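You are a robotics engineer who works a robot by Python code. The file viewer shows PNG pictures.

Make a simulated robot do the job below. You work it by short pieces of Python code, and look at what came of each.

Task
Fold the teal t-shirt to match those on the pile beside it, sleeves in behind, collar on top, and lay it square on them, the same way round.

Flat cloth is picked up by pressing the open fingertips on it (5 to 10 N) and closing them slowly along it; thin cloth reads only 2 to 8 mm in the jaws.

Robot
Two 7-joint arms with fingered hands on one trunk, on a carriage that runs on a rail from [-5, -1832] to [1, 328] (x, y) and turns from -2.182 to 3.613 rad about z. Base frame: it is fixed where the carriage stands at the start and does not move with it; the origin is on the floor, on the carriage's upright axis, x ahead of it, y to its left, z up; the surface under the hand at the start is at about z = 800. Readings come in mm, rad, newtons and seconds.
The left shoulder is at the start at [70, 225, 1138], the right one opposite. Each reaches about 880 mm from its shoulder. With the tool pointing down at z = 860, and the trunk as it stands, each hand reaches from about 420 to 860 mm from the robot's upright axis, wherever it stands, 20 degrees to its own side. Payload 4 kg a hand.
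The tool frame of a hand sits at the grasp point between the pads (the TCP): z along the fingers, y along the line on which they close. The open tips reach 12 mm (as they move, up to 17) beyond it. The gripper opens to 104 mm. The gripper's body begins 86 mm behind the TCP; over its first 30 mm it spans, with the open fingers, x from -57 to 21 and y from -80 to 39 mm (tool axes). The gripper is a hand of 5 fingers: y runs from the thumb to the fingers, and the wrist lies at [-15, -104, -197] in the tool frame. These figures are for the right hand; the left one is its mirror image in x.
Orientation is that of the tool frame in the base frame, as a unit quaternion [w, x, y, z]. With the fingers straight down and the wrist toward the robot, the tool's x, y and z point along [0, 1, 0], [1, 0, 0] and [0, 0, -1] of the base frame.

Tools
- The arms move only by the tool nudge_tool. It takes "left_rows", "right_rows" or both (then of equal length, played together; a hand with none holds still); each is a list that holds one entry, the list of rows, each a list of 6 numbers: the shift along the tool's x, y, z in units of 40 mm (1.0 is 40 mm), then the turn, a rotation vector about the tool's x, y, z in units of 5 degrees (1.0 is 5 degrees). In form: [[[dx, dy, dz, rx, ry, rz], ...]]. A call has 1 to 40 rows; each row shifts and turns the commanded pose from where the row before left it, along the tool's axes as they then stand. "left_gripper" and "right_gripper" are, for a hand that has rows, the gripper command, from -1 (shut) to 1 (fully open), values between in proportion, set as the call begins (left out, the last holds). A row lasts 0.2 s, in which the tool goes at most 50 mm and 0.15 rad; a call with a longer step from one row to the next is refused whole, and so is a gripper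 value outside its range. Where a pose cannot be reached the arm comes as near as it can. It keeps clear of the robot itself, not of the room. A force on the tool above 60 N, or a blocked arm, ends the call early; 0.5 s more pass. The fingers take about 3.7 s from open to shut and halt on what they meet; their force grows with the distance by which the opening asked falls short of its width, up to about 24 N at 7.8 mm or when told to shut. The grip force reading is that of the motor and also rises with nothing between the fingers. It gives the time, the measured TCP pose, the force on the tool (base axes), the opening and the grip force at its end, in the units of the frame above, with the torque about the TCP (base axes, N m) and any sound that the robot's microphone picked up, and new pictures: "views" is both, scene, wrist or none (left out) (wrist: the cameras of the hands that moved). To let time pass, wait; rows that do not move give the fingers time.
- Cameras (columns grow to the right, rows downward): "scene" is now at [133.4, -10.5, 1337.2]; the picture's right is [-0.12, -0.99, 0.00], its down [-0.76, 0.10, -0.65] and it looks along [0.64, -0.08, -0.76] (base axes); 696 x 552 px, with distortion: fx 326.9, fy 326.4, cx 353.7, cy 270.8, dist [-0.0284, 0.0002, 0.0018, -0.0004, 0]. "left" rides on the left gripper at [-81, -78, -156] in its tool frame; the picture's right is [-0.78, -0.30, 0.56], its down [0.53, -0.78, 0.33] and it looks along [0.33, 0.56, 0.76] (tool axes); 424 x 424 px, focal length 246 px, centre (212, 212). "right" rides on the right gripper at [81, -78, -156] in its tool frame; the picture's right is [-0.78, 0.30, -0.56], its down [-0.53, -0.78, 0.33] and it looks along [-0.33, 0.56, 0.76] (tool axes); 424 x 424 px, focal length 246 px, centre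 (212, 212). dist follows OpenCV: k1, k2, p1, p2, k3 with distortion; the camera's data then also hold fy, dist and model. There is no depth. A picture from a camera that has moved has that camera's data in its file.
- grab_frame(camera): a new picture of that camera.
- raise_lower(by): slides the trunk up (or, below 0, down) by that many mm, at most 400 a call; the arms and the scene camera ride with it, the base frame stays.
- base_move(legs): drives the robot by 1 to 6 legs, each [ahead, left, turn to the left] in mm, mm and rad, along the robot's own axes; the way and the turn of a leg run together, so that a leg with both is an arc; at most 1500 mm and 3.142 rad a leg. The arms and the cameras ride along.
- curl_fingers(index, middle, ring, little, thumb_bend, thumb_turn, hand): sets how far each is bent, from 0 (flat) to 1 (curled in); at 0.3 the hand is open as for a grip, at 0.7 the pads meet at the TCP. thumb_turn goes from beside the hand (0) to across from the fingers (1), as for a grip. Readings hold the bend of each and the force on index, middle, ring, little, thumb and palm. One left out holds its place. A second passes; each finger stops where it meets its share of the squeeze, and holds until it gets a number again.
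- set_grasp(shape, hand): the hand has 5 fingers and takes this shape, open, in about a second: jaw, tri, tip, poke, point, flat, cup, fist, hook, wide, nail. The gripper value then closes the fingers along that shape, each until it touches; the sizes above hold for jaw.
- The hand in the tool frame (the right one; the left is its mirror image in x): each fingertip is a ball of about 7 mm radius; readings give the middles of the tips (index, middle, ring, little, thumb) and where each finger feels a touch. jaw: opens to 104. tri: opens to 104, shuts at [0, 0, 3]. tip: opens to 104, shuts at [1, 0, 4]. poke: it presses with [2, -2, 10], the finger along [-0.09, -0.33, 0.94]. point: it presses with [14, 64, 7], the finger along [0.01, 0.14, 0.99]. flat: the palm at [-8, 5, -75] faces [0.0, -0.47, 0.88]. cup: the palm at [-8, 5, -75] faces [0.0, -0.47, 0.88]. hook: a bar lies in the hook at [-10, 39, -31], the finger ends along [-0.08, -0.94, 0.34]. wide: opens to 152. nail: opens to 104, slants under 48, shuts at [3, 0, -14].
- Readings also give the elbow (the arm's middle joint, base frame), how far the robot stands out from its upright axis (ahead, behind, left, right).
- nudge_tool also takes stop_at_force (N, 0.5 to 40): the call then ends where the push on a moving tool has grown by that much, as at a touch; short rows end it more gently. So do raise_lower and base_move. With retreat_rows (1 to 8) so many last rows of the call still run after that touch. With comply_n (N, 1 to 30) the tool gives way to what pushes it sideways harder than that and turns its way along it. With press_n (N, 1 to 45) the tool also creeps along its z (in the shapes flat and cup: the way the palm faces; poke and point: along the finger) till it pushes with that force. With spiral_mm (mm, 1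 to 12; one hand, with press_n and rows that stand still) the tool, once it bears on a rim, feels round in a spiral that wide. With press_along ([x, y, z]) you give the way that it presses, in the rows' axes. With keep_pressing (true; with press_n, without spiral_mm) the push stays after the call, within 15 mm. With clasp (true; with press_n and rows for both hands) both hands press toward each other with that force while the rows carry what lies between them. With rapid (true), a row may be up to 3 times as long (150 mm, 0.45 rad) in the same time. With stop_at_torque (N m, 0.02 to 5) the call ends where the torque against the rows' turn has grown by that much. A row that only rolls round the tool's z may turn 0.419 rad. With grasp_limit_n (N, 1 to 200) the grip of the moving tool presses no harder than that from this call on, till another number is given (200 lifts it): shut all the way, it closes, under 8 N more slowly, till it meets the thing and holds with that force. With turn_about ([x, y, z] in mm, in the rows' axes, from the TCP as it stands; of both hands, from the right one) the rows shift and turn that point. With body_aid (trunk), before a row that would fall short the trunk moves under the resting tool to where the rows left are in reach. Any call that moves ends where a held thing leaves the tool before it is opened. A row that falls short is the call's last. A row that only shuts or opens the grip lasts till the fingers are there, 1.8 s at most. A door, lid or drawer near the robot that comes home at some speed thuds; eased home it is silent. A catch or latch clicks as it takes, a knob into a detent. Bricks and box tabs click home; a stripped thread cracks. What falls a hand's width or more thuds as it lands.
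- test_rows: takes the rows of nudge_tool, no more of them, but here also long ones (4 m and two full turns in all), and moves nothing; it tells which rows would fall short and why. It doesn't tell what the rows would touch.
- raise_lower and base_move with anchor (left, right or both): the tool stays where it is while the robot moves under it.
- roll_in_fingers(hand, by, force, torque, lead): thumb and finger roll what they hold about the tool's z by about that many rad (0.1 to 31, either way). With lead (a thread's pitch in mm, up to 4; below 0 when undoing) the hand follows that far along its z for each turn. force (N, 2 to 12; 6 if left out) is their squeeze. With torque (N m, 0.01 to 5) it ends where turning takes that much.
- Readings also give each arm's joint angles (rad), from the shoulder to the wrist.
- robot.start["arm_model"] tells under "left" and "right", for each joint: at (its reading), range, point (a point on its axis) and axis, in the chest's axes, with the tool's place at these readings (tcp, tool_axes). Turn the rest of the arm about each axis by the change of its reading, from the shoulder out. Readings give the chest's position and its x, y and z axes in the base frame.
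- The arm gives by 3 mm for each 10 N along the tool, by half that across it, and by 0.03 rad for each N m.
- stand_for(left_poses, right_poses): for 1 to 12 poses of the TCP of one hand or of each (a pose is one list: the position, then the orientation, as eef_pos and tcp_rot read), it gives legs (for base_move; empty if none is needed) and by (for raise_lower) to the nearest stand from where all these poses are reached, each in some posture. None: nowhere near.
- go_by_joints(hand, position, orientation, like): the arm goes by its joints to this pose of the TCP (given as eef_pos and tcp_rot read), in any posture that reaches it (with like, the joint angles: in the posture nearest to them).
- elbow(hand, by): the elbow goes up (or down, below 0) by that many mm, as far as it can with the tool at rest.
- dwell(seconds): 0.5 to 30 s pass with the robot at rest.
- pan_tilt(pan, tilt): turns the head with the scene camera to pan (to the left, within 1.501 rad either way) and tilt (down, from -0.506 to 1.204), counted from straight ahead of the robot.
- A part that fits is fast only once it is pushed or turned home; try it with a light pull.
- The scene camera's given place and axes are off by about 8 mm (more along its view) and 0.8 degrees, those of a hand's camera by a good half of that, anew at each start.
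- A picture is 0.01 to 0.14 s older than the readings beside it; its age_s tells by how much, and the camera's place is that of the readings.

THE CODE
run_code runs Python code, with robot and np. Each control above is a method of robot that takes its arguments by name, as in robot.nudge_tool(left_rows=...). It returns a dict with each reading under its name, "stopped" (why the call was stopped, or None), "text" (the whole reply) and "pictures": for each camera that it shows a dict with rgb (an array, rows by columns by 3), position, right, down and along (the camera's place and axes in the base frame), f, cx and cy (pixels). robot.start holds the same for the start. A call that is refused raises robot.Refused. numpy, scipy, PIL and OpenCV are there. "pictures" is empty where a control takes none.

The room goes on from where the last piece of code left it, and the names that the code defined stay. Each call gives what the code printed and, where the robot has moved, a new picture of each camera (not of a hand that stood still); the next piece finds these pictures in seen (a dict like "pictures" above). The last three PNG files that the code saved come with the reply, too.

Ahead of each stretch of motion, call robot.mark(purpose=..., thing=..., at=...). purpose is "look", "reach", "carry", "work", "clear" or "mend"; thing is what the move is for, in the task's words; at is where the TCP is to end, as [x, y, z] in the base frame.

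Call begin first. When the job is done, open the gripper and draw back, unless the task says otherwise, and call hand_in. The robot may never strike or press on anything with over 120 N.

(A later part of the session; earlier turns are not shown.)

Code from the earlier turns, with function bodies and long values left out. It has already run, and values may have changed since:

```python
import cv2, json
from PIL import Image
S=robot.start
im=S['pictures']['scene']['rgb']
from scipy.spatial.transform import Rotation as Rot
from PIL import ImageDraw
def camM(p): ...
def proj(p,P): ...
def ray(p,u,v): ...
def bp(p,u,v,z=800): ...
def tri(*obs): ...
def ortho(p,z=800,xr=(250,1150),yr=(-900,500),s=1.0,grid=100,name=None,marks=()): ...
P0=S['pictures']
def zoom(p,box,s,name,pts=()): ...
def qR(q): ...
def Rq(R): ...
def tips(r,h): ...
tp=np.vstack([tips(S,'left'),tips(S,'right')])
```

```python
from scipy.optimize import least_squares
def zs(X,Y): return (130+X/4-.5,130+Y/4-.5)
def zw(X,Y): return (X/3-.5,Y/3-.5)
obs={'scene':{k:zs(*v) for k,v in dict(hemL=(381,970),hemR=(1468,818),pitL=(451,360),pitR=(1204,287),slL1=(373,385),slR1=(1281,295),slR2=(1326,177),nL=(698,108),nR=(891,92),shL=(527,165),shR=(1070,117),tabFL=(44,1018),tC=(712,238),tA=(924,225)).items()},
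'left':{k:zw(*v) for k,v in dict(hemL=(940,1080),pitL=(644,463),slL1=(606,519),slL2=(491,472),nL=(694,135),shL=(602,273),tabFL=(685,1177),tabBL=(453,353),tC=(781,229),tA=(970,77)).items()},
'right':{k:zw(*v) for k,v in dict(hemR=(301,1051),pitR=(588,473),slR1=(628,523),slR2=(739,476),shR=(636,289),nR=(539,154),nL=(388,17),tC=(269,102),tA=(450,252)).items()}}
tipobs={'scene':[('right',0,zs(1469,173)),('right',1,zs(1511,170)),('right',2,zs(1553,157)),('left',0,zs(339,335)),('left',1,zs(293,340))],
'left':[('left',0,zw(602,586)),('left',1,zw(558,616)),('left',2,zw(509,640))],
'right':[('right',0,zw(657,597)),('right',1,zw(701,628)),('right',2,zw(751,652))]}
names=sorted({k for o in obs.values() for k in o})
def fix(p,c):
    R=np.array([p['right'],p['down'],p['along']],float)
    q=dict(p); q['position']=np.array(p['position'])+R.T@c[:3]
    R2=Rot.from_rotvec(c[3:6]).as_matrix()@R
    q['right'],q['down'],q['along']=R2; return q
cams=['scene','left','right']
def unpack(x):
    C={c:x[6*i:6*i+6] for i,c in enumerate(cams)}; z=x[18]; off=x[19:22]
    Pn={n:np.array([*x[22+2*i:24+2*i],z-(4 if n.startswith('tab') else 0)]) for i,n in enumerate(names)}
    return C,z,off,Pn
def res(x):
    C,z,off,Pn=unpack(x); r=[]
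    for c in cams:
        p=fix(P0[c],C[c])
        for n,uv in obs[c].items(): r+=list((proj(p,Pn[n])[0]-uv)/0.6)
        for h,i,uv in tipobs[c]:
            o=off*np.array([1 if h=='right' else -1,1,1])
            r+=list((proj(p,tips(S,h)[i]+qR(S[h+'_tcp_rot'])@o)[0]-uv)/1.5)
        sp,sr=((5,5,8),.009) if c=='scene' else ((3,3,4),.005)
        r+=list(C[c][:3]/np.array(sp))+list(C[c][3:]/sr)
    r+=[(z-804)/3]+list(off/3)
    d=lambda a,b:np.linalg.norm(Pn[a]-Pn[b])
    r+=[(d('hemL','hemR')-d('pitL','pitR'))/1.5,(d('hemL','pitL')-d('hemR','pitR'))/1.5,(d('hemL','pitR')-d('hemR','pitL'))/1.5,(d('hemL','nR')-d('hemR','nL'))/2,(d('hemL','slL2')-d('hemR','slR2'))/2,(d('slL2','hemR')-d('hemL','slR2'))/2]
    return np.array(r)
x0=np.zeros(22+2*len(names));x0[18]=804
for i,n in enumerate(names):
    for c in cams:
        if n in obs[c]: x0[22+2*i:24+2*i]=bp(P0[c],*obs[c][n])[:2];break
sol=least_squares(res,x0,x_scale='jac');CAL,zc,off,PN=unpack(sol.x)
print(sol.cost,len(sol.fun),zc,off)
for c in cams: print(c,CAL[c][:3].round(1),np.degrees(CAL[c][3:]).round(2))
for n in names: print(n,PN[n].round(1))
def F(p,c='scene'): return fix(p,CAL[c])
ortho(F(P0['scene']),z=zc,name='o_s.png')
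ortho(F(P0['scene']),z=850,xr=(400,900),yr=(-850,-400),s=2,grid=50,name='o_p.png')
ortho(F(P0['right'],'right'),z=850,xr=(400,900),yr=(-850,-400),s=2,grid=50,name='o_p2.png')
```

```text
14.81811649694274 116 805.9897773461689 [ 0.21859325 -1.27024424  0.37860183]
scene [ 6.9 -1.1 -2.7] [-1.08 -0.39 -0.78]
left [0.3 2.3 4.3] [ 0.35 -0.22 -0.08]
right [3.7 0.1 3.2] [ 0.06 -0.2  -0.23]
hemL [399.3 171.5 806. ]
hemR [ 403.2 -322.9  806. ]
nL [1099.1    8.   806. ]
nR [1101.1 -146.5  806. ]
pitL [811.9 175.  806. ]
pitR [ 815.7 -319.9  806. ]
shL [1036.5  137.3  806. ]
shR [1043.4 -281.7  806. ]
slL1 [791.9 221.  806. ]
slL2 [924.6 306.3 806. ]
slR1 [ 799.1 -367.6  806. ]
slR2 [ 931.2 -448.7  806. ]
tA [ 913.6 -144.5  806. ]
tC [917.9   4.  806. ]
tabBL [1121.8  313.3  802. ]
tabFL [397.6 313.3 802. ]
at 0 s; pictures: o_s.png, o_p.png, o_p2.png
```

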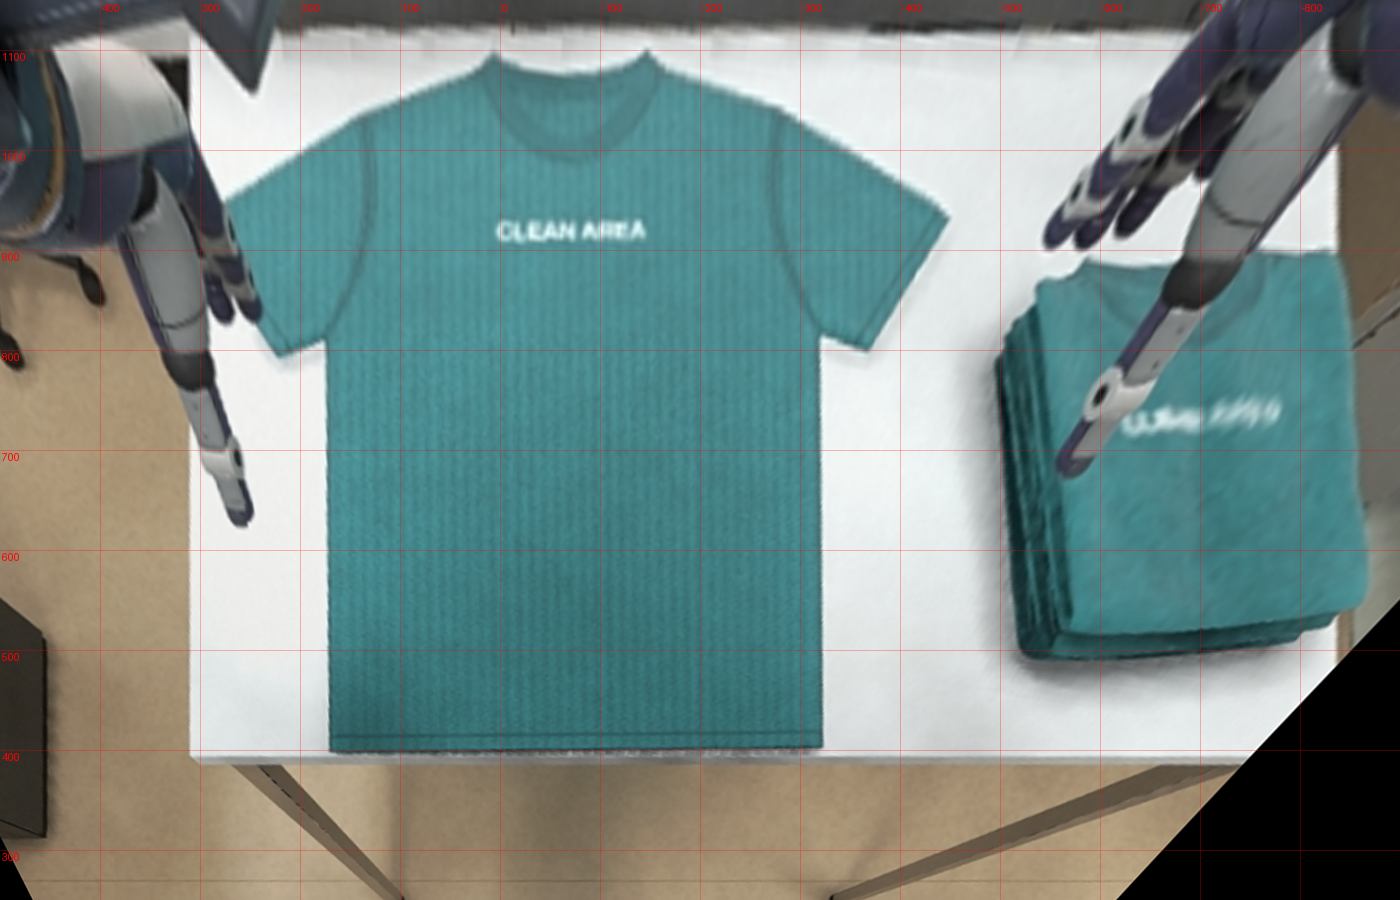

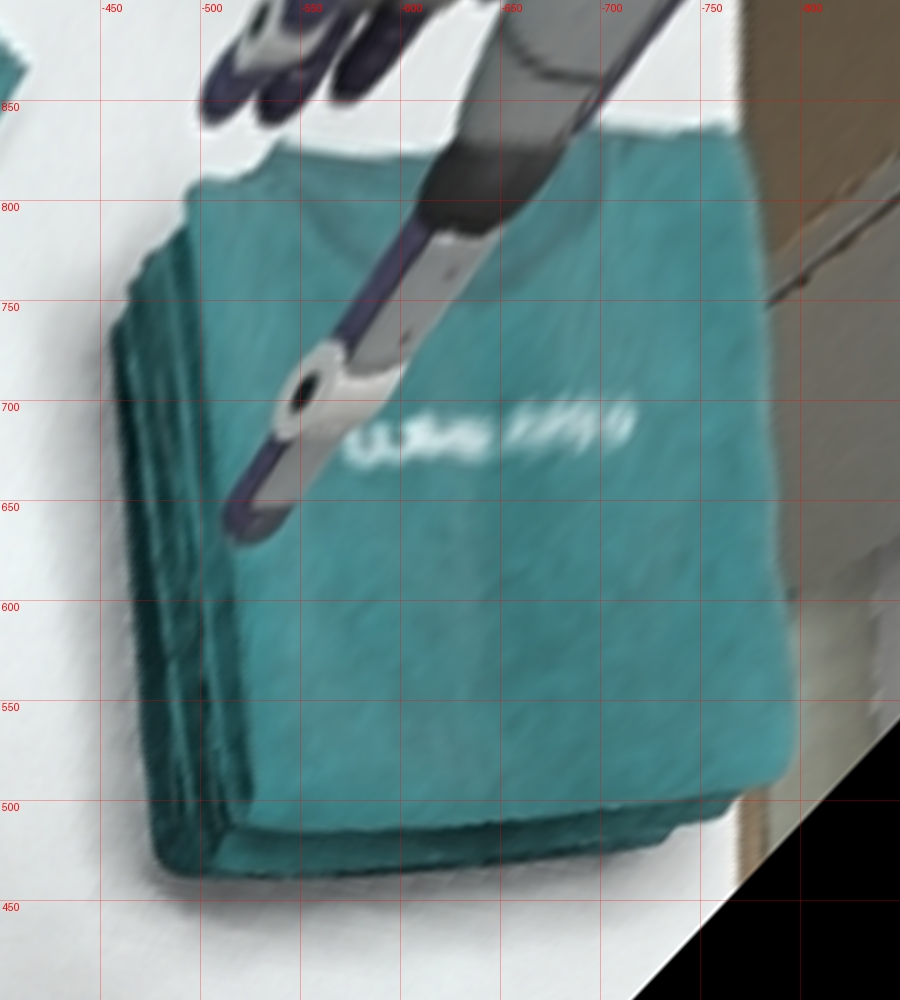

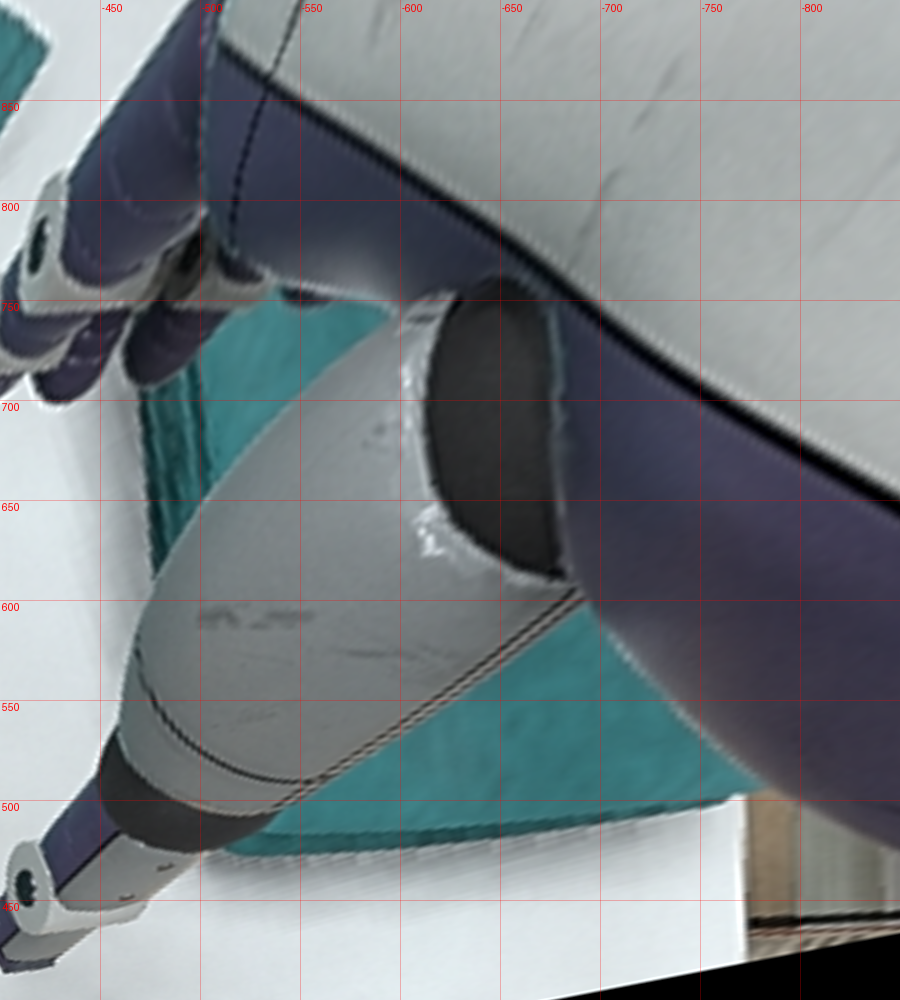

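```python
AM=S['arm_model']
def rodr(a,t):
    K=np.array([[0,-a[2],a[1]],[a[2],0,-a[0]],[-a[1],a[0],0]]); return np.eye(3)+np.sin(t)*K+(1-np.cos(t))*K@K
MD={}
for h in ('left','right'):
    m=AM[h]; ax=np.array(m['axis']);ax/=np.linalg.norm(ax,axis=1)[:,None]
    MD[h]=dict(at=np.array(m['at']),rg=np.array(m['range']),pt=np.array(m['point']),ax=ax,tcp=np.array(m['tcp']),R=Rot.from_matrix(np.array(m['tool_axes']).T).as_matrix())
def fk(h,q):
    m=MD[h];R=np.eye(3);t=np.zeros(3);ps=[];As=[]
    for i in range(7):
        ps.append(R@m['pt'][i]+t);As.append(R@m['ax'][i])
        Ri=rodr(m['ax'][i],q[i]-m['at'][i]); t=t+R@(m['pt'][i]-Ri@m['pt'][i]); R=R@Ri
    return R@m['tcp']+t,R@m['R'],np.array(ps),np.array(As)
def Rz(a): return rodr([0,0,1],a)
def ik(h,p,R,q0,it=80,mar=0.05):
    m=MD[h];q=np.array(q0,float);lo=m['rg'][:,0]+mar;hi=m['rg'][:,1]-mar;mid=(lo+hi)/2
    for k in range(it):
        pp,RR,ps,As=fk(h,q)
        e=np.r_[(p-pp)/300,Rot.from_matrix(R@RR.T).as_rotvec()]
        if np.linalg.norm(e)<5e-4 and k>3: break
        J=np.vstack([np.cross(As,pp-ps).T/300,As.T])
        free=np.ones(7)
        for _ in range(2):
            Jf=J*free; dq=Jf.T@np.linalg.solve(Jf@Jf.T+2e-3*np.eye(6),e)
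            free=free*~(((q<=lo+1e-6)&(dq<0))|((q>=hi-1e-6)&(dq>0)))
        dq*=min(1,.3/max(abs(dq).max(),1e-9)); q=np.clip(q+dq,lo,hi)
    return q,np.linalg.norm(e[:3])*300,np.linalg.norm(e[3:]),ps
RD=np.array([[0,1,0],[1,0,0],[0,0,-1.]]).T
def TR(yaw=0,pitch=0,roll=0):
    # degrees; pitch>0: fingers point forward (along tool y); roll about tool y
    return Rz(np.radians(yaw))@RD@rodr([1,0,0],-np.radians(pitch))@rodr([0,1,0],np.radians(roll))
def ikb(h,p,R,stand,q0):
    y,psi,zc_=stand;B=Rz(np.radians(psi));o=np.array([0,y,zc_])
    q,e,er,ps=ik(h,B.T@(np.array(p,float)-o),B.T@R,q0); return q,e,er,ps@B.T+o
print(TR(0,30)[:,2],TR(90,0,20)[:,2])
Q0={h:np.array(S[h+'_joint angles']) for h in('left','right')}
for D,yaw,roll in [(180,90,-20),(180,70,-15),(220,90,-15),(220,70,-10),(250,80,0),(250,75,-10),(300,90,0)]:
  for psi in (45,60):
    for yr in (-500,-560,-620):
        q,e,er,ps=ikb('right',[1032-D,-210,810],TR(yaw,0,roll),(yr,psi,1080),Q0['right'])
        ql,el,erl,psl=ikb('left',[425-D,-215,830],TR(90),(yr,psi,1080),Q0['left'])
        print(D,yaw,roll,psi,yr,'R',round(e),q[3].round(2),round(np.linalg.norm(ps[5]-ps[1])),'| L',round(el),ql.round(1),round(np.hypot(psl[5][0],psl[5][1]-yr)))
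```

```text
[ 0.5        0.        -0.8660254] [-3.42020143e-01  3.79718638e-17 -9.39692621e-01]
180 90 -20 45 -500 R 48 1.13 579 | L 0 [ 1.7  0.1 -1.8  2.2  1.3 -1.9  2.8] 292
180 90 -20 45 -560 R 56 1.01 597 | L 0 [ 1.6  0.3 -1.8  2.2  1.2 -1.9  2.6] 333
180 90 -20 45 -620 R 60 0.85 614 | L 0 [ 1.5  0.5 -1.7  2.1  1.  -1.9  2.4] 378
180 90 -20 60 -500 R 40 1.28 553 | L 0 [ 1.6 -0.1 -1.8  2.   1.2 -1.9  2.6] 292
180 90 -20 60 -560 R 42 1.17 572 | L 0 [ 1.6  0.1 -1.7  2.   1.1 -1.9  2.4] 333
180 90 -20 60 -620 R 49 1.05 592 | L 0 [ 1.4  0.2 -1.6  1.9  0.9 -1.9  2.1] 378
180 70 -15 45 -500 R 37 0.98 603 | L 0 [ 1.7  0.1 -1.8  2.2  1.3 -1.9  2.8] 292
180 70 -15 45 -560 R 44 0.81 621 | L 0 [ 1.6  0.3 -1.8  2.2  1.2 -1.9  2.6] 333
180 70 -15 45 -620 R 58 0.66 638 | L 0 [ 1.5  0.5 -1.7  2.1  1.  -1.9  2.4] 378
180 70 -15 60 -500 R 163 1.19 573 | L 0 [ 1.6 -0.1 -1.8  2.   1.2 -1.9  2.6] 292
180 70 -15 60 -560 R 25 1.04 596 | L 0 [ 1.6  0.1 -1.7  2.   1.1 -1.9  2.4] 333
180 70 -15 60 -620 R 31 0.86 614 | L 0 [ 1.4  0.2 -1.6  1.9  0.9 -1.9  2.1] 378
220 90 -15 45 -500 R 46 1.25 560 | L 0 [ 1.7  0.2 -1.8  2.3  1.3 -1.9  2.9] 262
220 90 -15 45 -560 R 119 1.1 583 | L 0 [ 1.6  0.4 -1.8  2.3  1.2 -1.9  2.7] 306
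220 90 -15 45 -620 R 49 0.99 605 | L 0 [ 1.6  0.6 -1.8  2.3  1.  -1.9  2.4] 356
220 90 -15 60 -500 R 40 1.4 531 | L 0 [ 1.6 -0.  -1.8  2.1  1.2 -1.9  2.7] 262
220 90 -15 60 -560 R 41 1.29 552 | L 0 [ 1.6  0.1 -1.7  2.1  1.1 -1.9  2.5] 307
220 90 -15 60 -620 R 63 1.16 573 | L 0 [ 1.5  0.3 -1.6  2.1  0.9 -2.   2.2] 356
220 70 -10 45 -500 R 25 1.08 585 | L 0 [ 1.7  0.2 -1.8  2.3  1.3 -1.9  2.9] 262
220 70 -10 45 -560 R 37 0.93 610 | L 0 [ 1.6  0.4 -1.8  2.3  1.2 -1.9  2.7] 306
220 70 -10 45 -620 R 47 0.74 628 | L 0 [ 1.6  0.6 -1.8  2.3  1.  -1.9  2.4] 356
220 70 -10 60 -500 R 157 1.29 553 | L 0 [ 1.6 -0.  -1.8  2.1  1.2 -1.9  2.7] 262
220 70 -10 60 -560 R 24 1.13 580 | L 0 [ 1.6  0.1 -1.7  2.1  1.1 -1.9  2.5] 307
220 70 -10 60 -620 R 24 0.96 602 | L 0 [ 1.5  0.3 -1.6  2.1  0.9 -2.   2.2] 356
250 80 0 45 -500 R 67 1.25 558 | L 2 [ 1.7  0.2 -1.8  2.4  1.3 -2.   3. ] 244
250 80 0 45 -560 R 56 1.1 582 | L 0 [ 1.7  0.4 -1.9  2.4  1.2 -1.9  2.7] 289
250 80 0 45 -620 R 74 0.94 606 | L 0 [ 1.6  0.6 -1.8  2.4  1.  -1.9  2.5] 340
250 80 0 60 -500 R 106 1.47 521 | L 0 [ 1.7  0.  -1.8  2.2  1.2 -1.9  2.7] 241
250 80 0 60 -560 R 30 1.3 547 | L 0 [ 1.6  0.2 -1.8  2.2  1.1 -2.   2.5] 289
250 80 0 60 -620 R 35 1.17 575 | L 0 [ 1.5  0.4 -1.7  2.2  0.9 -2.   2.2] 340
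250 75 -10 45 -500 R 47 1.19 569 | L 2 [ 1.7  0.2 -1.8  2.4  1.3 -2.   3. ] 244
250 75 -10 45 -560 R 40 1.05 594 | L 0 [ 1.7  0.4 -1.9  2.4  1.2 -1.9  2.7] 289
250 75 -10 45 -620 R 53 0.86 617 | L 0 [ 1.6  0.6 -1.8  2.4  1.  -1.9  2.5] 340
250 75 -10 60 -500 R 210 1.49 525 | L 0 [ 1.7  0.  -1.8  2.2  1.2 -1.9  2.7] 241
250 75 -10 60 -560 R 63 1.24 559 | L 0 [ 1.6  0.2 -1.8  2.2  1.1 -2.   2.5] 289
250 75 -10 60 -620 R 37 1.07 588 | L 0 [ 1.5  0.4 -1.7  2.2  0.9 -2.   2.2] 340
300 90 0 45 -500 R 50 1.45 519 | L 23 [ 1.7  0.3 -1.9  2.5  1.4 -2.   3. ] 240
300 90 0 45 -560 R 96 1.28 553 | L 20 [ 1.7  0.5 -2.   2.5  1.2 -1.9  2.8] 280
300 90 0 45 -620 R 107 1.12 581 | L 10 [ 1.6  0.7 -1.9  2.5  1.  -1.9  2.5] 329
300 90 0 60 -500 R 304 1.79 462 | L 0 [ 1.7  0.1 -1.8  2.4  1.2 -2.   2.8] 211
300 90 0 60 -560 R 125 1.5 512 | L 0 [ 1.6  0.3 -1.8  2.4  1.1 -1.9  2.6] 265
300 90 0 60 -620 R 34 1.33 543 | L 0 [ 1.5  0.5 -1.7  2.3  0.9 -2.   2.3] 320
at 0 s; pictures: none, as the robot has not moved
```

```python
np.set_printoptions(suppress=True,linewidth=200,precision=3)
QRf=Q0['right'].copy();QRf[4]+=np.pi;QRf[5]*=-1;QRf[6]+=np.pi
print(fk('right',QRf)[0],fk('right',Q0['right'])[0],QRf)
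for D,yaw,roll in [(180,90,20),(180,90,-20),(180,70,-15),(220,80,-10),(250,80,0)]:
  for psi,yr,zc_ in ((50,-600,1100),(60,-620,1100),(60,-620,1200)):
    for q0 in (Q0['right'],QRf):
        q,e,er,ps=ikb('right',[1032-D,-210,810],TR(yaw,0,roll),(yr,psi,zc_),q0,)
        print(D,yaw,roll,psi,yr,zc_,'R',round(e),round(er,2),q.round(2),round(np.linalg.norm(ps[5]-ps[1])),ps[3].round(),ps[5].round())
```

```text
[ 481.706 -302.812  -69.675] [ 481.854 -302.763  -69.751] [ 1.164  1.159 -0.634  2.164  1.233 -1.707  0.798]
180 90 20 50 -600 1100 R 98 0.75 [ 1.44  0.84 -1.62  1.04 -1.72  0.62 -2.95] 595 [ 556. -657. 1098.] [ 730. -400. 1016.]
180 90 20 50 -600 1100 R 115 0.18 [ 1.27  0.52 -0.78  0.41  1.56 -1.21 -0.88] 661 [ 513. -529. 1053.] [ 793. -379. 1006.]
180 90 20 60 -620 1100 R 98 0.65 [ 1.39  1.   -1.57  1.13 -1.71  0.63 -2.95] 581 [ 568. -636. 1092.] [ 713. -363. 1005.]
180 90 20 60 -620 1100 R 119 0.11 [ 1.38  0.58 -0.64  0.08  1.44 -1.35 -1.07] 655 [ 537. -544. 1026.] [ 804. -367. 1014.]
180 90 20 60 -620 1200 R 95 0.72 [ 1.54  0.95 -2.14  1.01 -1.53  0.28 -2.95] 595 [ 566. -634. 1157.] [ 723. -385. 1032.]
180 90 20 60 -620 1200 R 140 0.11 [ 1.22  0.55 -0.66  0.08  1.56 -1.24 -1.15] 655 [ 526. -549. 1085.] [ 785. -369. 1027.]
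180 90 -20 50 -600 1100 R 57 0.27 [ 1.72  0.54 -2.52  0.95 -1.71  0.11 -2.95] 605 [ 534. -570. 1127.] [ 695. -346.  964.]
180 90 -20 50 -600 1100 R 42 0.03 [ 1.38  0.32 -1.02  0.08  1.54 -0.82 -1.29] 655 [ 515. -542. 1027.] [ 756. -334.  993.]
180 90 -20 60 -620 1100 R 49 0.25 [ 1.75  0.77 -2.52  1.02 -1.76  0.13 -2.95] 596 [ 553. -568. 1130.] [ 706. -339.  966.]
180 90 -20 60 -620 1100 R 14 0.02 [ 1.42  0.45 -0.79  0.08  1.39 -0.82 -1.4 ] 661 [ 517. -497. 1046.] [ 783. -323. 1002.]
180 90 -20 60 -620 1200 R 37 0.11 [ 1.24  0.5  -2.52  0.08 -2.81 -0.64 -1.66] 655 [ 526. -520. 1126.] [ 761. -352.  988.]
180 90 -20 60 -620 1200 R 46 0.02 [ 1.19  0.48 -0.96  0.08  1.68 -0.7  -1.41] 655 [ 518. -534. 1082.] [ 753. -333.  997.]
180 70 -15 50 -600 1100 R 43 0.24 [ 1.68  0.52 -2.38  0.75 -1.49  0.37 -2.95] 628 [ 538. -575. 1097.] [ 722. -330. 1004.]
180 70 -15 50 -600 1100 R 36 0.01 [ 1.35  0.43 -1.27  0.38  1.37 -0.75 -0.54] 661 [ 488. -492. 1047.] [ 749. -313.  994.]
180 70 -15 60 -620 1100 R 32 0.2 [ 1.72  0.73 -2.4   0.83 -1.52  0.38 -2.95] 618 [ 555. -570. 1101.] [ 728. -319. 1001.]
180 70 -15 60 -620 1100 R 11 0.02 [ 1.4   0.44 -0.85  0.08  1.18 -0.76 -0.83] 661 [ 510. -485. 1048.] [ 770. -303. 1005.]
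180 70 -15 60 -620 1200 R 41 0.2 [ 1.5   0.65 -2.41  0.67 -1.45  0.23 -2.95] 637 [ 542. -545. 1149.] [ 728. -324. 1010.]
180 70 -15 60 -620 1200 R 41 0.02 [ 1.21  0.46 -1.27  0.08  1.7  -0.6  -0.85] 655 [ 519. -526. 1094.] [ 744. -319.  997.]
220 80 -10 50 -600 1100 R 72 0.37 [ 1.72  0.68 -2.22  0.96 -1.71  0.39 -2.95] 605 [ 538. -590. 1157.] [ 719. -361. 1024.]
220 80 -10 50 -600 1100 R 19 0.02 [ 1.42  0.26 -0.94  0.08  1.42 -0.88 -1.04] 658 [ 507. -523. 1036.] [ 753. -321. 1004.]
220 80 -10 60 -620 1100 R 43 0.29 [ 1.73  0.88 -2.22  1.06 -1.73  0.41 -2.95] 592 [ 554. -583. 1153.] [ 715. -344. 1012.]
220 80 -10 60 -620 1100 R 0 0.0 [ 1.34  0.52 -0.76  0.19  1.24 -0.93 -0.94] 661 [ 514. -492. 1045.] [ 775. -309. 1007.]
220 80 -10 60 -620 1200 R 48 0.28 [ 1.62  0.72 -2.52  0.88 -1.49  0.13 -2.95] 613 [ 555. -573. 1176.] [ 716. -343. 1021.]
220 80 -10 60 -620 1200 R 17 0.03 [ 1.28  0.39 -0.83  0.08  1.52 -0.74 -1.23] 661 [ 505. -501. 1096.] [ 756. -320. 1010.]
250 80 0 50 -600 1100 R 71 0.41 [ 1.65  0.77 -2.01  1.05 -1.69  0.51 -2.95] 593 [ 548. -621. 1143.] [ 711. -373. 1024.]
250 80 0 50 -600 1100 R 19 0.03 [ 1.42  0.28 -0.87  0.08  1.44 -1.01 -0.99] 658 [ 508. -527. 1034.] [ 757. -327. 1006.]
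250 80 0 60 -620 1100 R 56 0.36 [ 1.88  0.88 -2.45  1.13 -1.44  0.35 -2.95] 580 [ 566. -626. 1125.] [ 713. -361. 1022.]
250 80 0 60 -620 1100 R 0 0.0 [ 1.34  0.53 -0.74  0.19  1.33 -1.05 -0.9 ] 661 [ 516. -496. 1045.] [ 778. -315. 1007.]
250 80 0 60 -620 1200 R 40 0.3 [ 1.57  0.82 -2.29  1.   -1.54  0.23 -2.95] 597 [ 560. -597. 1160.] [ 693. -345. 1014.]
250 80 0 60 -620 1200 R 20 0.02 [ 1.24  0.44 -0.81  0.08  1.55 -0.89 -1.1 ] 658 [ 512. -519. 1087.] [ 756. -326. 1009.]
at 0 s; pictures: none, as the robot has not moved
```

```python
def ik2(h,p,R,stand,q0,w=0.02):
    y,psi,zc_=stand;B=Rz(np.radians(psi));o=np.array([0,y,zc_])
    pl=B.T@(np.array(p,float)-o);Rl=B.T@R;m=MD[h];lo=m['rg'][:,0]+.03;hi=m['rg'][:,1]-.03;mid=(lo+hi)/2;hw=(hi-lo)/2
    def f(q):
        pp,RR,ps,As=fk(h,q)
        return np.r_[(pp-pl)/30,Rot.from_matrix(Rl@RR.T).as_rotvec()*10,w*((q-mid)/hw)**3*3,w*.3*(q-q0)]
    s=least_squares(f,np.clip(q0,lo+1e-3,hi-1e-3),bounds=(lo,hi),max_nfev=60)
    pp,RR,ps,As=fk(h,s.x)
    return s.x,np.linalg.norm(pp-pl),np.linalg.norm(Rot.from_matrix(Rl@RR.T).as_rotvec()),ps@B.T+o
QN=Q0['left'].copy()
def rep(h,p,R,st):
    q,e,er,ps=ik2(h,p,R,st,QN)
    return f"{h[0].upper()} e{e:.0f}/{er:.2f} q{q.round(1)} sw{np.linalg.norm(ps[5]-ps[1]):.0f} el{ps[3].round()} wr_r{np.hypot(ps[5][0],ps[5][1]-st[0]):.0f}"
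for st in [(-500,55,1138),(-530,55,1138),(-530,62,1138),(-560,62,1138),(-530,62,1080)]:
    print(st)
    print('  ',rep('left',[425,-215,810],TR(90),st))
    print('  ',rep('left',[270,-215,900],TR(90),st))
    print('  ',rep('right',[830,-210,810],TR(80,0,-10),st))
    print('  ',rep('right',[800,-210,810],TR(85,0,-5),st))
print('stage 3')
for st in [(200,-35,1138),(200,-45,1138),(260,-45,1138),(300,-45,1138),(260,-55,1138)]:
    print(st)
    print('  ',rep('right',[490,-80,815],TR(-90),st))
    print('  ',rep('left',[725,-80,815],TR(-90),st))
print(robot.stand_for(left_poses=[[425,-215,810]+Rq(TR(90)),[270,-215,900]+Rq(TR(90))],right_poses=[[830,-210,810]+Rq(TR(80,0,-10))]))
```

```text
(-500, 55, 1138)
   L e0/0.00 q[ 1.3 -0.4 -1.7  1.2  0.9 -1.8  2.2] sw569 el[ 144. -149. 1063.] wr_r448
   L e0/0.00 q[ 1.9 -0.1 -1.9  2.   1.4 -1.6  2.7] sw401 el[  88.  -88. 1244.] wr_r312
   R e0/0.00 q[ 1.1  0.7 -0.7  0.6  1.3 -1.  -0.9] sw639 el[ 537. -503. 1023.] wr_r815
   R e0/0.00 q[ 1.   0.8 -0.7  0.7  1.4 -1.1 -0.9] sw634 el[ 538. -514. 1019.] wr_r810
(-530, 55, 1138)
   L e0/0.00 q[ 1.4 -0.3 -1.7  1.2  0.9 -1.8  2.1] sw570 el[ 136. -164. 1066.] wr_r461
   L e0/0.00 q[ 1.9 -0.1 -1.9  2.   1.4 -1.6  2.6] sw402 el[  71. -100. 1241.] wr_r331
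   R e0/0.00 q[ 1.1  0.6 -0.6  0.4  1.2 -1.  -0.9] sw652 el[ 530. -490. 1036.] wr_r823
   R e0/0.00 q[ 1.1  0.7 -0.7  0.5  1.3 -1.1 -1. ] sw647 el[ 532. -505. 1028.] wr_r818
(-530, 62, 1138)
   L e17/0.04 q[ 1.2 -0.4 -1.6  1.2  0.6 -1.8  2. ] sw569 el[  94. -177. 1018.] wr_r445
   L e0/0.00 q[ 1.9 -0.2 -1.9  1.9  1.3 -1.7  2.5] sw425 el[  47. -112. 1226.] wr_r331
   R e0/0.00 q[ 1.   0.9 -0.6  0.7  1.3 -1.  -0.8] sw634 el[ 546. -514. 1023.] wr_r823
   R e0/0.00 q[ 0.9  0.9 -0.6  0.8  1.4 -1.1 -0.9] sw628 el[ 546. -523. 1018.] wr_r818
(-560, 62, 1138)
   L e10/0.02 q[ 1.2 -0.4 -1.6  1.1  0.6 -1.8  1.9] sw582 el[  95. -205. 1026.] wr_r466
   L e0/0.00 q[ 1.8 -0.1 -1.9  1.9  1.3 -1.6  2.4] sw429 el[  31. -127. 1222.] wr_r351
   R e0/0.00 q[ 1.1  0.8 -0.6  0.5  1.2 -1.  -0.9] sw647 el[ 538. -503. 1030.] wr_r831
   R e0/0.00 q[ 1.   0.8 -0.6  0.6  1.3 -1.  -0.9] sw641 el[ 540. -516. 1024.] wr_r826
(-530, 62, 1080)
   L e17/0.04 q[ 1.3 -0.4 -1.6  1.2  0.8 -1.8  2. ] sw560 el[ 101. -163. 1010.] wr_r446
   L e0/0.00 q[ 2.  -0.1 -1.9  1.9  1.5 -1.6  2.4] sw423 el[  33. -129. 1229.] wr_r331
   R e0/0.00 q[ 1.1  0.9 -0.8  0.8  1.3 -1.  -0.7] sw625 el[ 557. -526.  992.] wr_r823
   R e0/0.00 q[ 1.1  1.  -0.7  0.8  1.5 -1.1 -0.8] sw619 el[ 558. -535.  990.] wr_r818
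stage 3
(200, -35, 1138)
   R e0/0.00 q[ 1.5 -0.1 -1.9  1.2  1.1 -1.7  2.3] sw563 el[ 235. -168. 1103.] wr_r506
   L e0/0.00 q[ 1.2  0.3 -0.9  0.5  1.4 -1.1 -1. ] sw651 el[ 489.  222. 1039.] wr_r760
(200, -45, 1138)
   R e0/0.00 q[ 1.4 -0.3 -1.7  1.   0.9 -1.8  2.1] sw599 el[ 201. -131. 1070.] wr_r506
   L e0/0.00 q[ 1.2  0.7 -1.1  0.9  1.7 -1.  -0.8] sw616 el[ 531.  267. 1038.] wr_r760
(260, -45, 1138)
   R e0/0.00 q[ 1.4 -0.2 -1.7  1.   0.9 -1.7  2.1] sw599 el[ 187. -103. 1072.] wr_r530
   L e0/0.00 q[ 1.2  0.4 -1.   0.6  1.5 -1.1 -0.9] sw646 el[ 511.  247. 1039.] wr_r777
(300, -45, 1138)
   R e0/0.00 q[ 1.4 -0.2 -1.7  1.   0.9 -1.7  2. ] sw602 el[ 177.  -79. 1070.] wr_r549
   L e5/0.01 q[ 1.4  0.2 -1.1  0.1  1.7 -1.  -1.1] sw661 el[ 480.  214. 1073.] wr_r783
(260, -55, 1138)
   R e21/0.05 q[ 1.3 -0.4 -1.6  1.   0.7 -1.7  1.9] sw604 el[ 141.  -87. 1044.] wr_r508
   L e0/0.00 q[ 1.   0.7 -0.8  0.9  1.4 -1.1 -0.7] sw613 el[ 536.  272. 1014.] wr_r777
{'stopped': None, 'text': 'legs: None\nby: None', 'legs': None, 'by': None, 'pictures': {}}
at 0 s; pictures: scene
```

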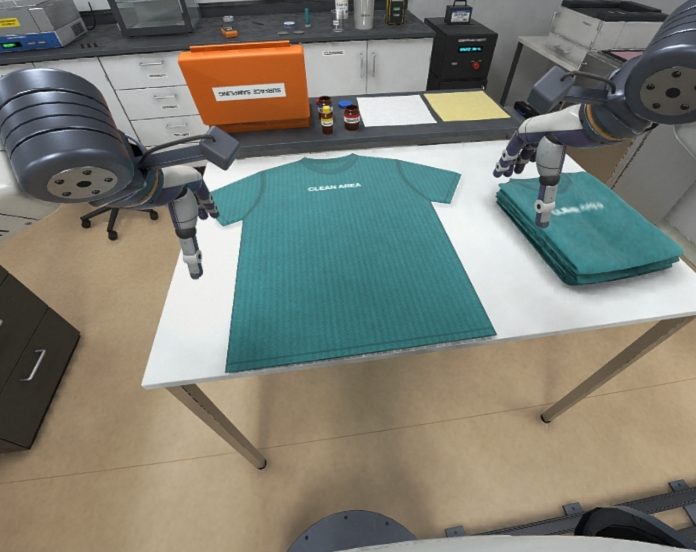

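```python
def PO(p,R): return [float(v) for v in p]+Rq(R)
def sf(L=None,R=None):
    kw={}
    if L: kw['left_poses']=L
    if R: kw['right_poses']=R
    try:
        r=robot.stand_for(**kw); return r['legs'],r['by']
    except robot.Refused as e: return str(e)
print('L hem',sf(L=[PO([425,-215,810],TR(90))]))
print('L pull',sf(L=[PO([270,-215,900],TR(90))]))
print('L both',sf(L=[PO([425,-215,810],TR(90)),PO([270,-215,900],TR(90))]))
for x in (750,800,830,870,900,950,1000):
    print('R',x,sf(R=[PO([x,-210,810],TR(80,0,-10))]), sf(L=[PO([425,-215,810],TR(90))],R=[PO([x,-210,810],TR(80,0,-10))]),sf(L=[PO([300,-215,950],TR(80))],R=[PO([x,-210,810],TR(80,0,-10))]))
print('st3',sf(R=[PO([490,-80,815],TR(-90))],L=[PO([725,-80,815],TR(-90))]))
print('st3',sf(R=[PO([490,-80,815],TR(-80))],L=[PO([725,-80,815],TR(-95))]))
```

```text
L hem ([[-0.4, -150.0, 0.0]], -100.0)
L pull ([[-0.4, -150.0, 0.0]], 0.0)
L both ([[-0.4, -152.8, 0.0]], 0.0)
R 750 ([[-0.2, -77.8, 0.0], [0.0, 0.0, 0.524]], -100.0) ([[-0.9, -302.8, 0.0], [0.0, 0.0, 0.524]], -100.0) ([[-0.9, -302.8, 0.0], [0.0, 0.0, 0.524]], -100.0)
R 800 ([[-0.7, -227.8, 0.0], [0.0, 0.0, 1.047]], -100.0) ([[-0.9, -302.8, 0.0], [0.0, 0.0, 0.524]], -100.0) ([[-1.3, -450.0, 0.0], [0.0, 0.0, 1.047]], -100.0)
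R 830 ([[-0.7, -227.8, 0.0], [0.0, 0.0, 1.047]], -100.0) (None, None) ([[-1.3, -450.0, 0.0], [0.0, 0.0, 1.047]], -100.0)
R 870 ([[-0.4, -152.8, 0.0], [0.0, 0.0, 1.047]], -100.0) (None, None) (None, None)
R 900 (None, None) (None, None) (None, None)
R 950 (None, None) (None, None) (None, None)
R 1000 (None, None) (None, None) (None, None)
st3 (None, None)
st3 (None, None)
at 0 s; pictures: scene
```

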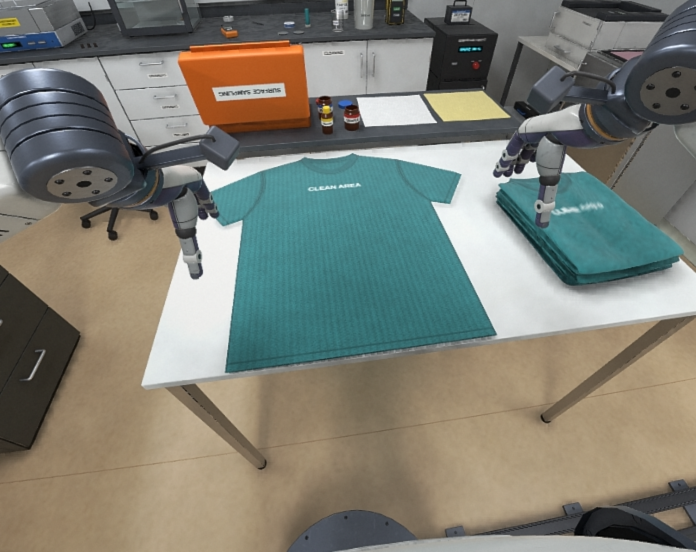

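```python
for xn in (440,470,490):
  for (yR,rR,yL,rL) in [(-90,0,-90,0),(-75,0,-75,0),(-75,-10,-80,10),(-75,10,-80,10),(-60,0,-70,0),(-45,0,-45,0)]:
    R_=[PO([xn,-80,815],TR(yR,0,rR))];L_=[PO([xn+236,-80,815],TR(yL,0,rL))]
    print(xn,(yR,rR,yL,rL),'both',sf(R=R_,L=L_),'| L',sf(L=L_),'| R',sf(R=R_))
```

```text
440 (-90, 0, -90, 0) both ([[0.0, 0.0, -0.524]], -100.0) | L ([[0.0, 0.0, -0.524]], -100.0) | R ([], 0.0)
440 (-75, 0, -75, 0) both ([[0.0, 0.0, -0.524]], 0.0) | L ([[0.0, 0.0, -0.524]], 0.0) | R ([], 0.0)
440 (-75, -10, -80, 10) both ([[0.2, 72.2, 0.0], [0.0, 0.0, -0.262]], -100.0) | L ([[0.0, 0.0, -0.524]], 0.0) | R ([], 0.0)
440 (-75, 10, -80, 10) both ([[0.0, 0.0, -0.524]], 0.0) | L ([[0.0, 0.0, -0.524]], 0.0) | R ([], 0.0)
440 (-60, 0, -70, 0) both ([[0.0, 0.0, -0.524]], 0.0) | L ([[0.0, 0.0, -0.524]], 0.0) | R ([], 0.0)
440 (-45, 0, -45, 0) both ([[0.0, 0.0, -0.262]], -100.0) | L ([[0.0, 0.0, -0.262]], -100.0) | R ([], 0.0)
470 (-90, 0, -90, 0) both ([[0.2, 72.2, 0.0], [0.0, 0.0, -0.524]], 100.0) | L ([[0.0, 0.0, -1.047]], 0.0) | R ([], 0.0)
470 (-75, 0, -75, 0) both ([[0.0, 0.0, -0.524]], -100.0) | L ([[-0.2, -77.8, 0.0], [0.0, 0.0, -0.524]], -100.0) | R ([], 0.0)
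470 (-75, -10, -80, 10) both ([[0.2, 72.2, 0.0], [0.0, 0.0, -0.262]], -100.0) | L ([[0.0, 0.0, -0.524]], 0.0) | R ([], 0.0)
470 (-75, 10, -80, 10) both ([[0.0, 0.0, -0.524]], 0.0) | L ([[0.0, 0.0, -0.524]], 0.0) | R ([], 0.0)
470 (-60, 0, -70, 0) both ([[0.0, 0.0, -0.524]], -100.0) | L ([[0.0, 0.0, -0.524]], -100.0) | R ([], 0.0)
470 (-45, 0, -45, 0) both ([[0.0, 0.0, -0.524]], 0.0) | L ([[0.0, 0.0, -0.524]], 0.0) | R ([], 0.0)
490 (-90, 0, -90, 0) both (None, None) | L ([[0.0, 0.0, -1.047]], 0.0) | R ([], 0.0)
490 (-75, 0, -75, 0) both ([[0.2, 72.2, 0.0], [0.0, 0.0, -0.524]], 100.0) | L ([[0.0, 0.0, -1.047]], 0.0) | R ([], 0.0)
490 (-75, -10, -80, 10) both ([[0.2, 72.2, 0.0], [0.0, 0.0, -0.262]], -100.0) | L ([[0.0, 0.0, -0.524]], -100.0) | R ([], 0.0)
490 (-75, 10, -80, 10) both ([[0.0, 0.0, -0.524]], -100.0) | L ([[0.0, 0.0, -0.524]], -100.0) | R ([], 0.0)
490 (-60, 0, -70, 0) both ([[0.0, 0.0, -0.524]], -100.0) | L ([[-0.2, -77.8, 0.0], [0.0, 0.0, -0.524]], -100.0) | R ([], 0.0)
490 (-45, 0, -45, 0) both ([[0.0, 0.0, -0.524]], 0.0) | L ([[0.0, 0.0, -0.524]], 0.0) | R ([], 0.0)
at 0 s; pictures: scene
```

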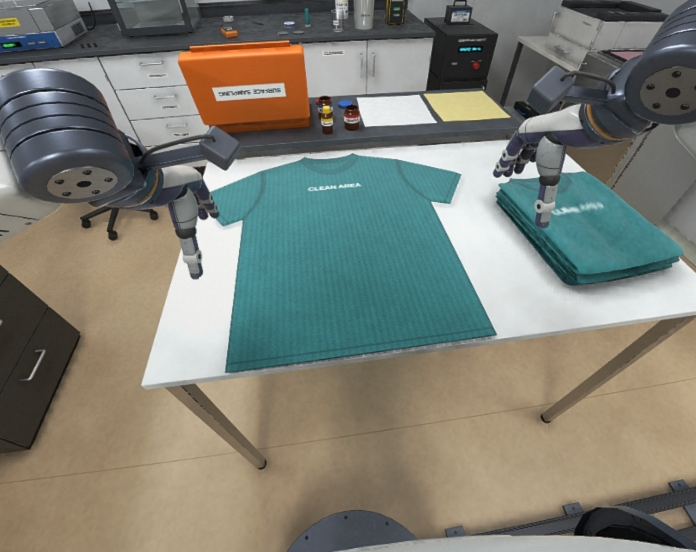

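```python
for stx in [(-400,45,1100),(-420,47,1100),(-420,47,1060)]:
    print(stx)
    print('  ',rep('left',[425,-215,810],TR(88),stx))
    print('  ',rep('left',[280,-215,920],TR(80),stx))
    print('  ',rep('right',[820,-210,810],TR(82,0,-8),stx))
ST=dict(S)
def upd(r):
    global ST
    ST=dict(ST); ST.update({k:v for k,v in r.items()}); return r
def show(r,hands=('left','right')):
    print('t',r.get('time_s'),'stopped:',r['stopped'],'base',r.get('robot x, y, heading'),'chest',r.get('chest position'))
    for h in hands:
        print(' ',h,r[h+'_eef_pos'],'F',r[h+'_force'],'w',r[h+'_grip_width'],'gf',r[h+'_gripper_force'],'ff',r[h+'_finger forces'],'q',np.round(r[h+'_joint angles'],2))
def leg(y,psi):
    x0_,y0_,p0=ST['robot x, y, heading']; th=np.radians(psi)-p0
    d=np.array([(y-y0_)*6/2160,y-y0_,0]); k=1 if abs(th)<1e-6 else (th/2)/np.sin(th/2)
    u=k*Rz(-p0-th/2)@d; return [float(u[0]),float(u[1]),float(th)]
robot.mark(purpose='reach',thing='teal t-shirt',at=[425,-215,810])
lg=leg(-410,46);print(lg)
r=upd(robot.base_move(legs=[lg]));print(r['text'])
PA=r['pictures']['scene']
```

```text
(-400, 45, 1100)
   L e0/0.00 q[ 1.5 -0.4 -1.8  1.4  1.1 -1.9  2.5] sw539 el[ 208.  -74. 1067.] wr_r414
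   L e0/0.00 q[ 2.2 -0.2 -1.8  2.   1.7 -1.6  2.7] sw378 el[ 145.  -62. 1286.] wr_r261
   R e0/0.00 q[ 1.1  0.8 -0.8  0.8  1.4 -1.1 -0.9] sw624 el[ 533. -499.  997.] wr_r798
(-420, 47, 1100)
   L e0/0.00 q[ 1.5 -0.4 -1.8  1.3  1.1 -1.8  2.4] sw541 el[ 197.  -86. 1077.] wr_r419
   L e0/0.00 q[ 2.2 -0.2 -1.8  2.   1.7 -1.6  2.7] sw378 el[ 130.  -66. 1281.] wr_r268
   R e0/0.00 q[ 1.1  0.8 -0.8  0.8  1.4 -1.1 -0.9] sw625 el[ 537. -504.  998.] wr_r800
(-420, 47, 1060)
   L e0/0.00 q[ 1.6 -0.4 -1.8  1.4  1.3 -1.8  2.4] sw536 el[ 198.  -86. 1077.] wr_r419
   L e0/0.00 q[ 2.3 -0.1 -1.8  2.   1.8 -1.6  2.6] sw382 el[ 106.  -74. 1275.] wr_r268
   R e0/0.00 q[ 1.2  0.8 -0.9  0.8  1.4 -1.1 -0.8] sw620 el[ 543. -510.  979.] wr_r800
[-164.26656904812089, -386.6891127060291, 0.8078514559173916]
time_s: 3.0
left_eef_pos: [233.0, 46.3, 1034.0]
left_tcp_rot: [0.0, 0.371, 0.928, 0.0]
left_force: [-0.2, 0.0, 0.2]
left_wrist_torque: [0.0, -0.02, -0.01]
left_grip_width: 103.6
left_gripper_force: 0.0
left_shape: jaw
left_bend: [0.3, 0.3, 0.3, 0.3, 0.3, 0.97]
left_finger forces: [0.0, 0.0, 0.1, 0.0, 0.0, 0.0]
left_fingertips: [[-6.2, 57.3, 2.6], [11.3, 58.9, 4.1], [27.4, 60.2, -0.3], [43.0, 56.8, -18.4], [0.2, -58.5, 2.3]]
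left_joint angles: [1.466, 0.785, -1.124, 2.197, 1.084, -1.759, 1.246]
left_elbow: [-106.0, 138.0, 1120.0]
right_eef_pos: [550.1, -268.1, 1068.3]
right_tcp_rot: [0.001, 0.371, 0.928, 0.0]
right_force: [-0.3, 0.1, 0.3]
right_wrist_torque: [-0.03, -0.02, -0.03]
right_grip_width: 103.7
right_gripper_force: 0.1
right_shape: jaw
right_bend: [0.3, 0.3, 0.3, 0.3, 0.3, 0.97]
right_finger forces: [0.0, 0.0, 0.0, 0.1, 0.0, 0.0]
right_fingertips: [[5.7, 58.1, 3.2], [-11.3, 59.6, 3.9], [-28.1, 59.1, -0.7], [-42.6, 57.3, -19.4], [0.0, -58.8, 1.9]]
right_joint angles: [1.164, 1.159, -0.634, 2.164, -1.909, 1.707, -2.344]
right_elbow: [529.0, -622.0, 1094.0]
trunk travel left (down, up): [-633.0, 307.0]
robot x, y, heading: [-0.1, -407.9, 0.807]
stands out: [780.0, 1280.0, 750.0, 1220.0]
chest position: [-1.6, -408.0, 1137.8]
chest axes: [[0.6904, 0.7235, 0.0003], [-0.7235, 0.6904, 0.0001], [-0.0002, -0.0003, 1.0]]
head pan, tilt: [-0.126, 0.867]
at 3 s; pictures: scene, right, left
```

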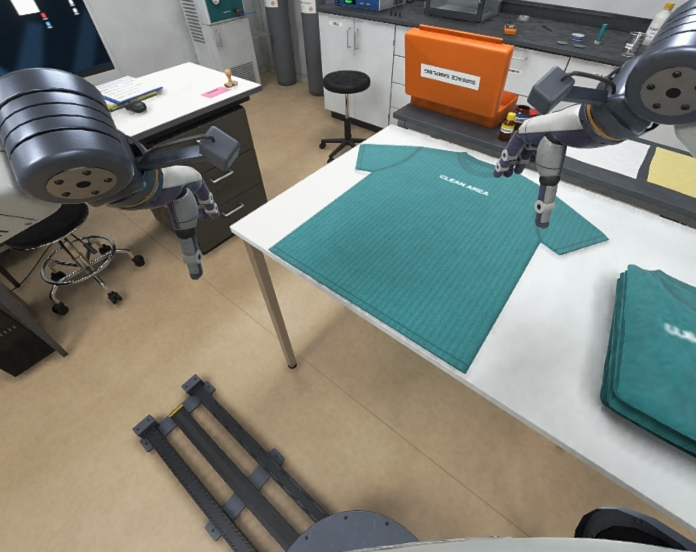

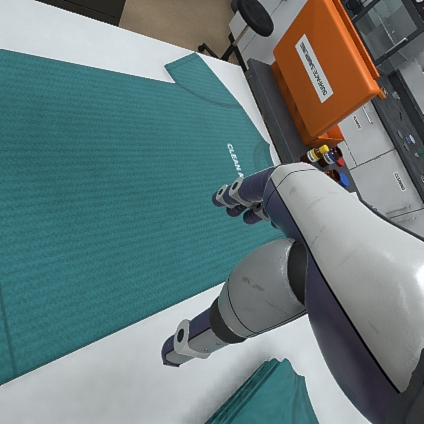

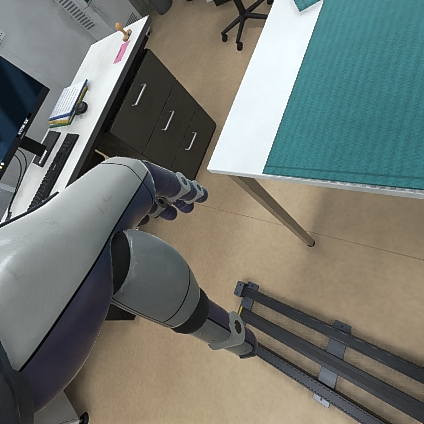

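```python
PAw=dict(seen)
robot.mark(purpose='look',thing='pile of folded t-shirts',at=ST['right_eef_pos'])
r=upd(robot.pan_tilt(pan=-0.75,tilt=0.9)); PB=r['pictures']['scene']
ortho(F(PA),z=806,name='o_a.png')
ortho(F(PB),z=806,name='o_b.png')
zoom(PB,(350,150,696,450),4,'z1.png')
```

```text
at 4 s; pictures: scene, o_a.png, o_b.png, z1.png
```

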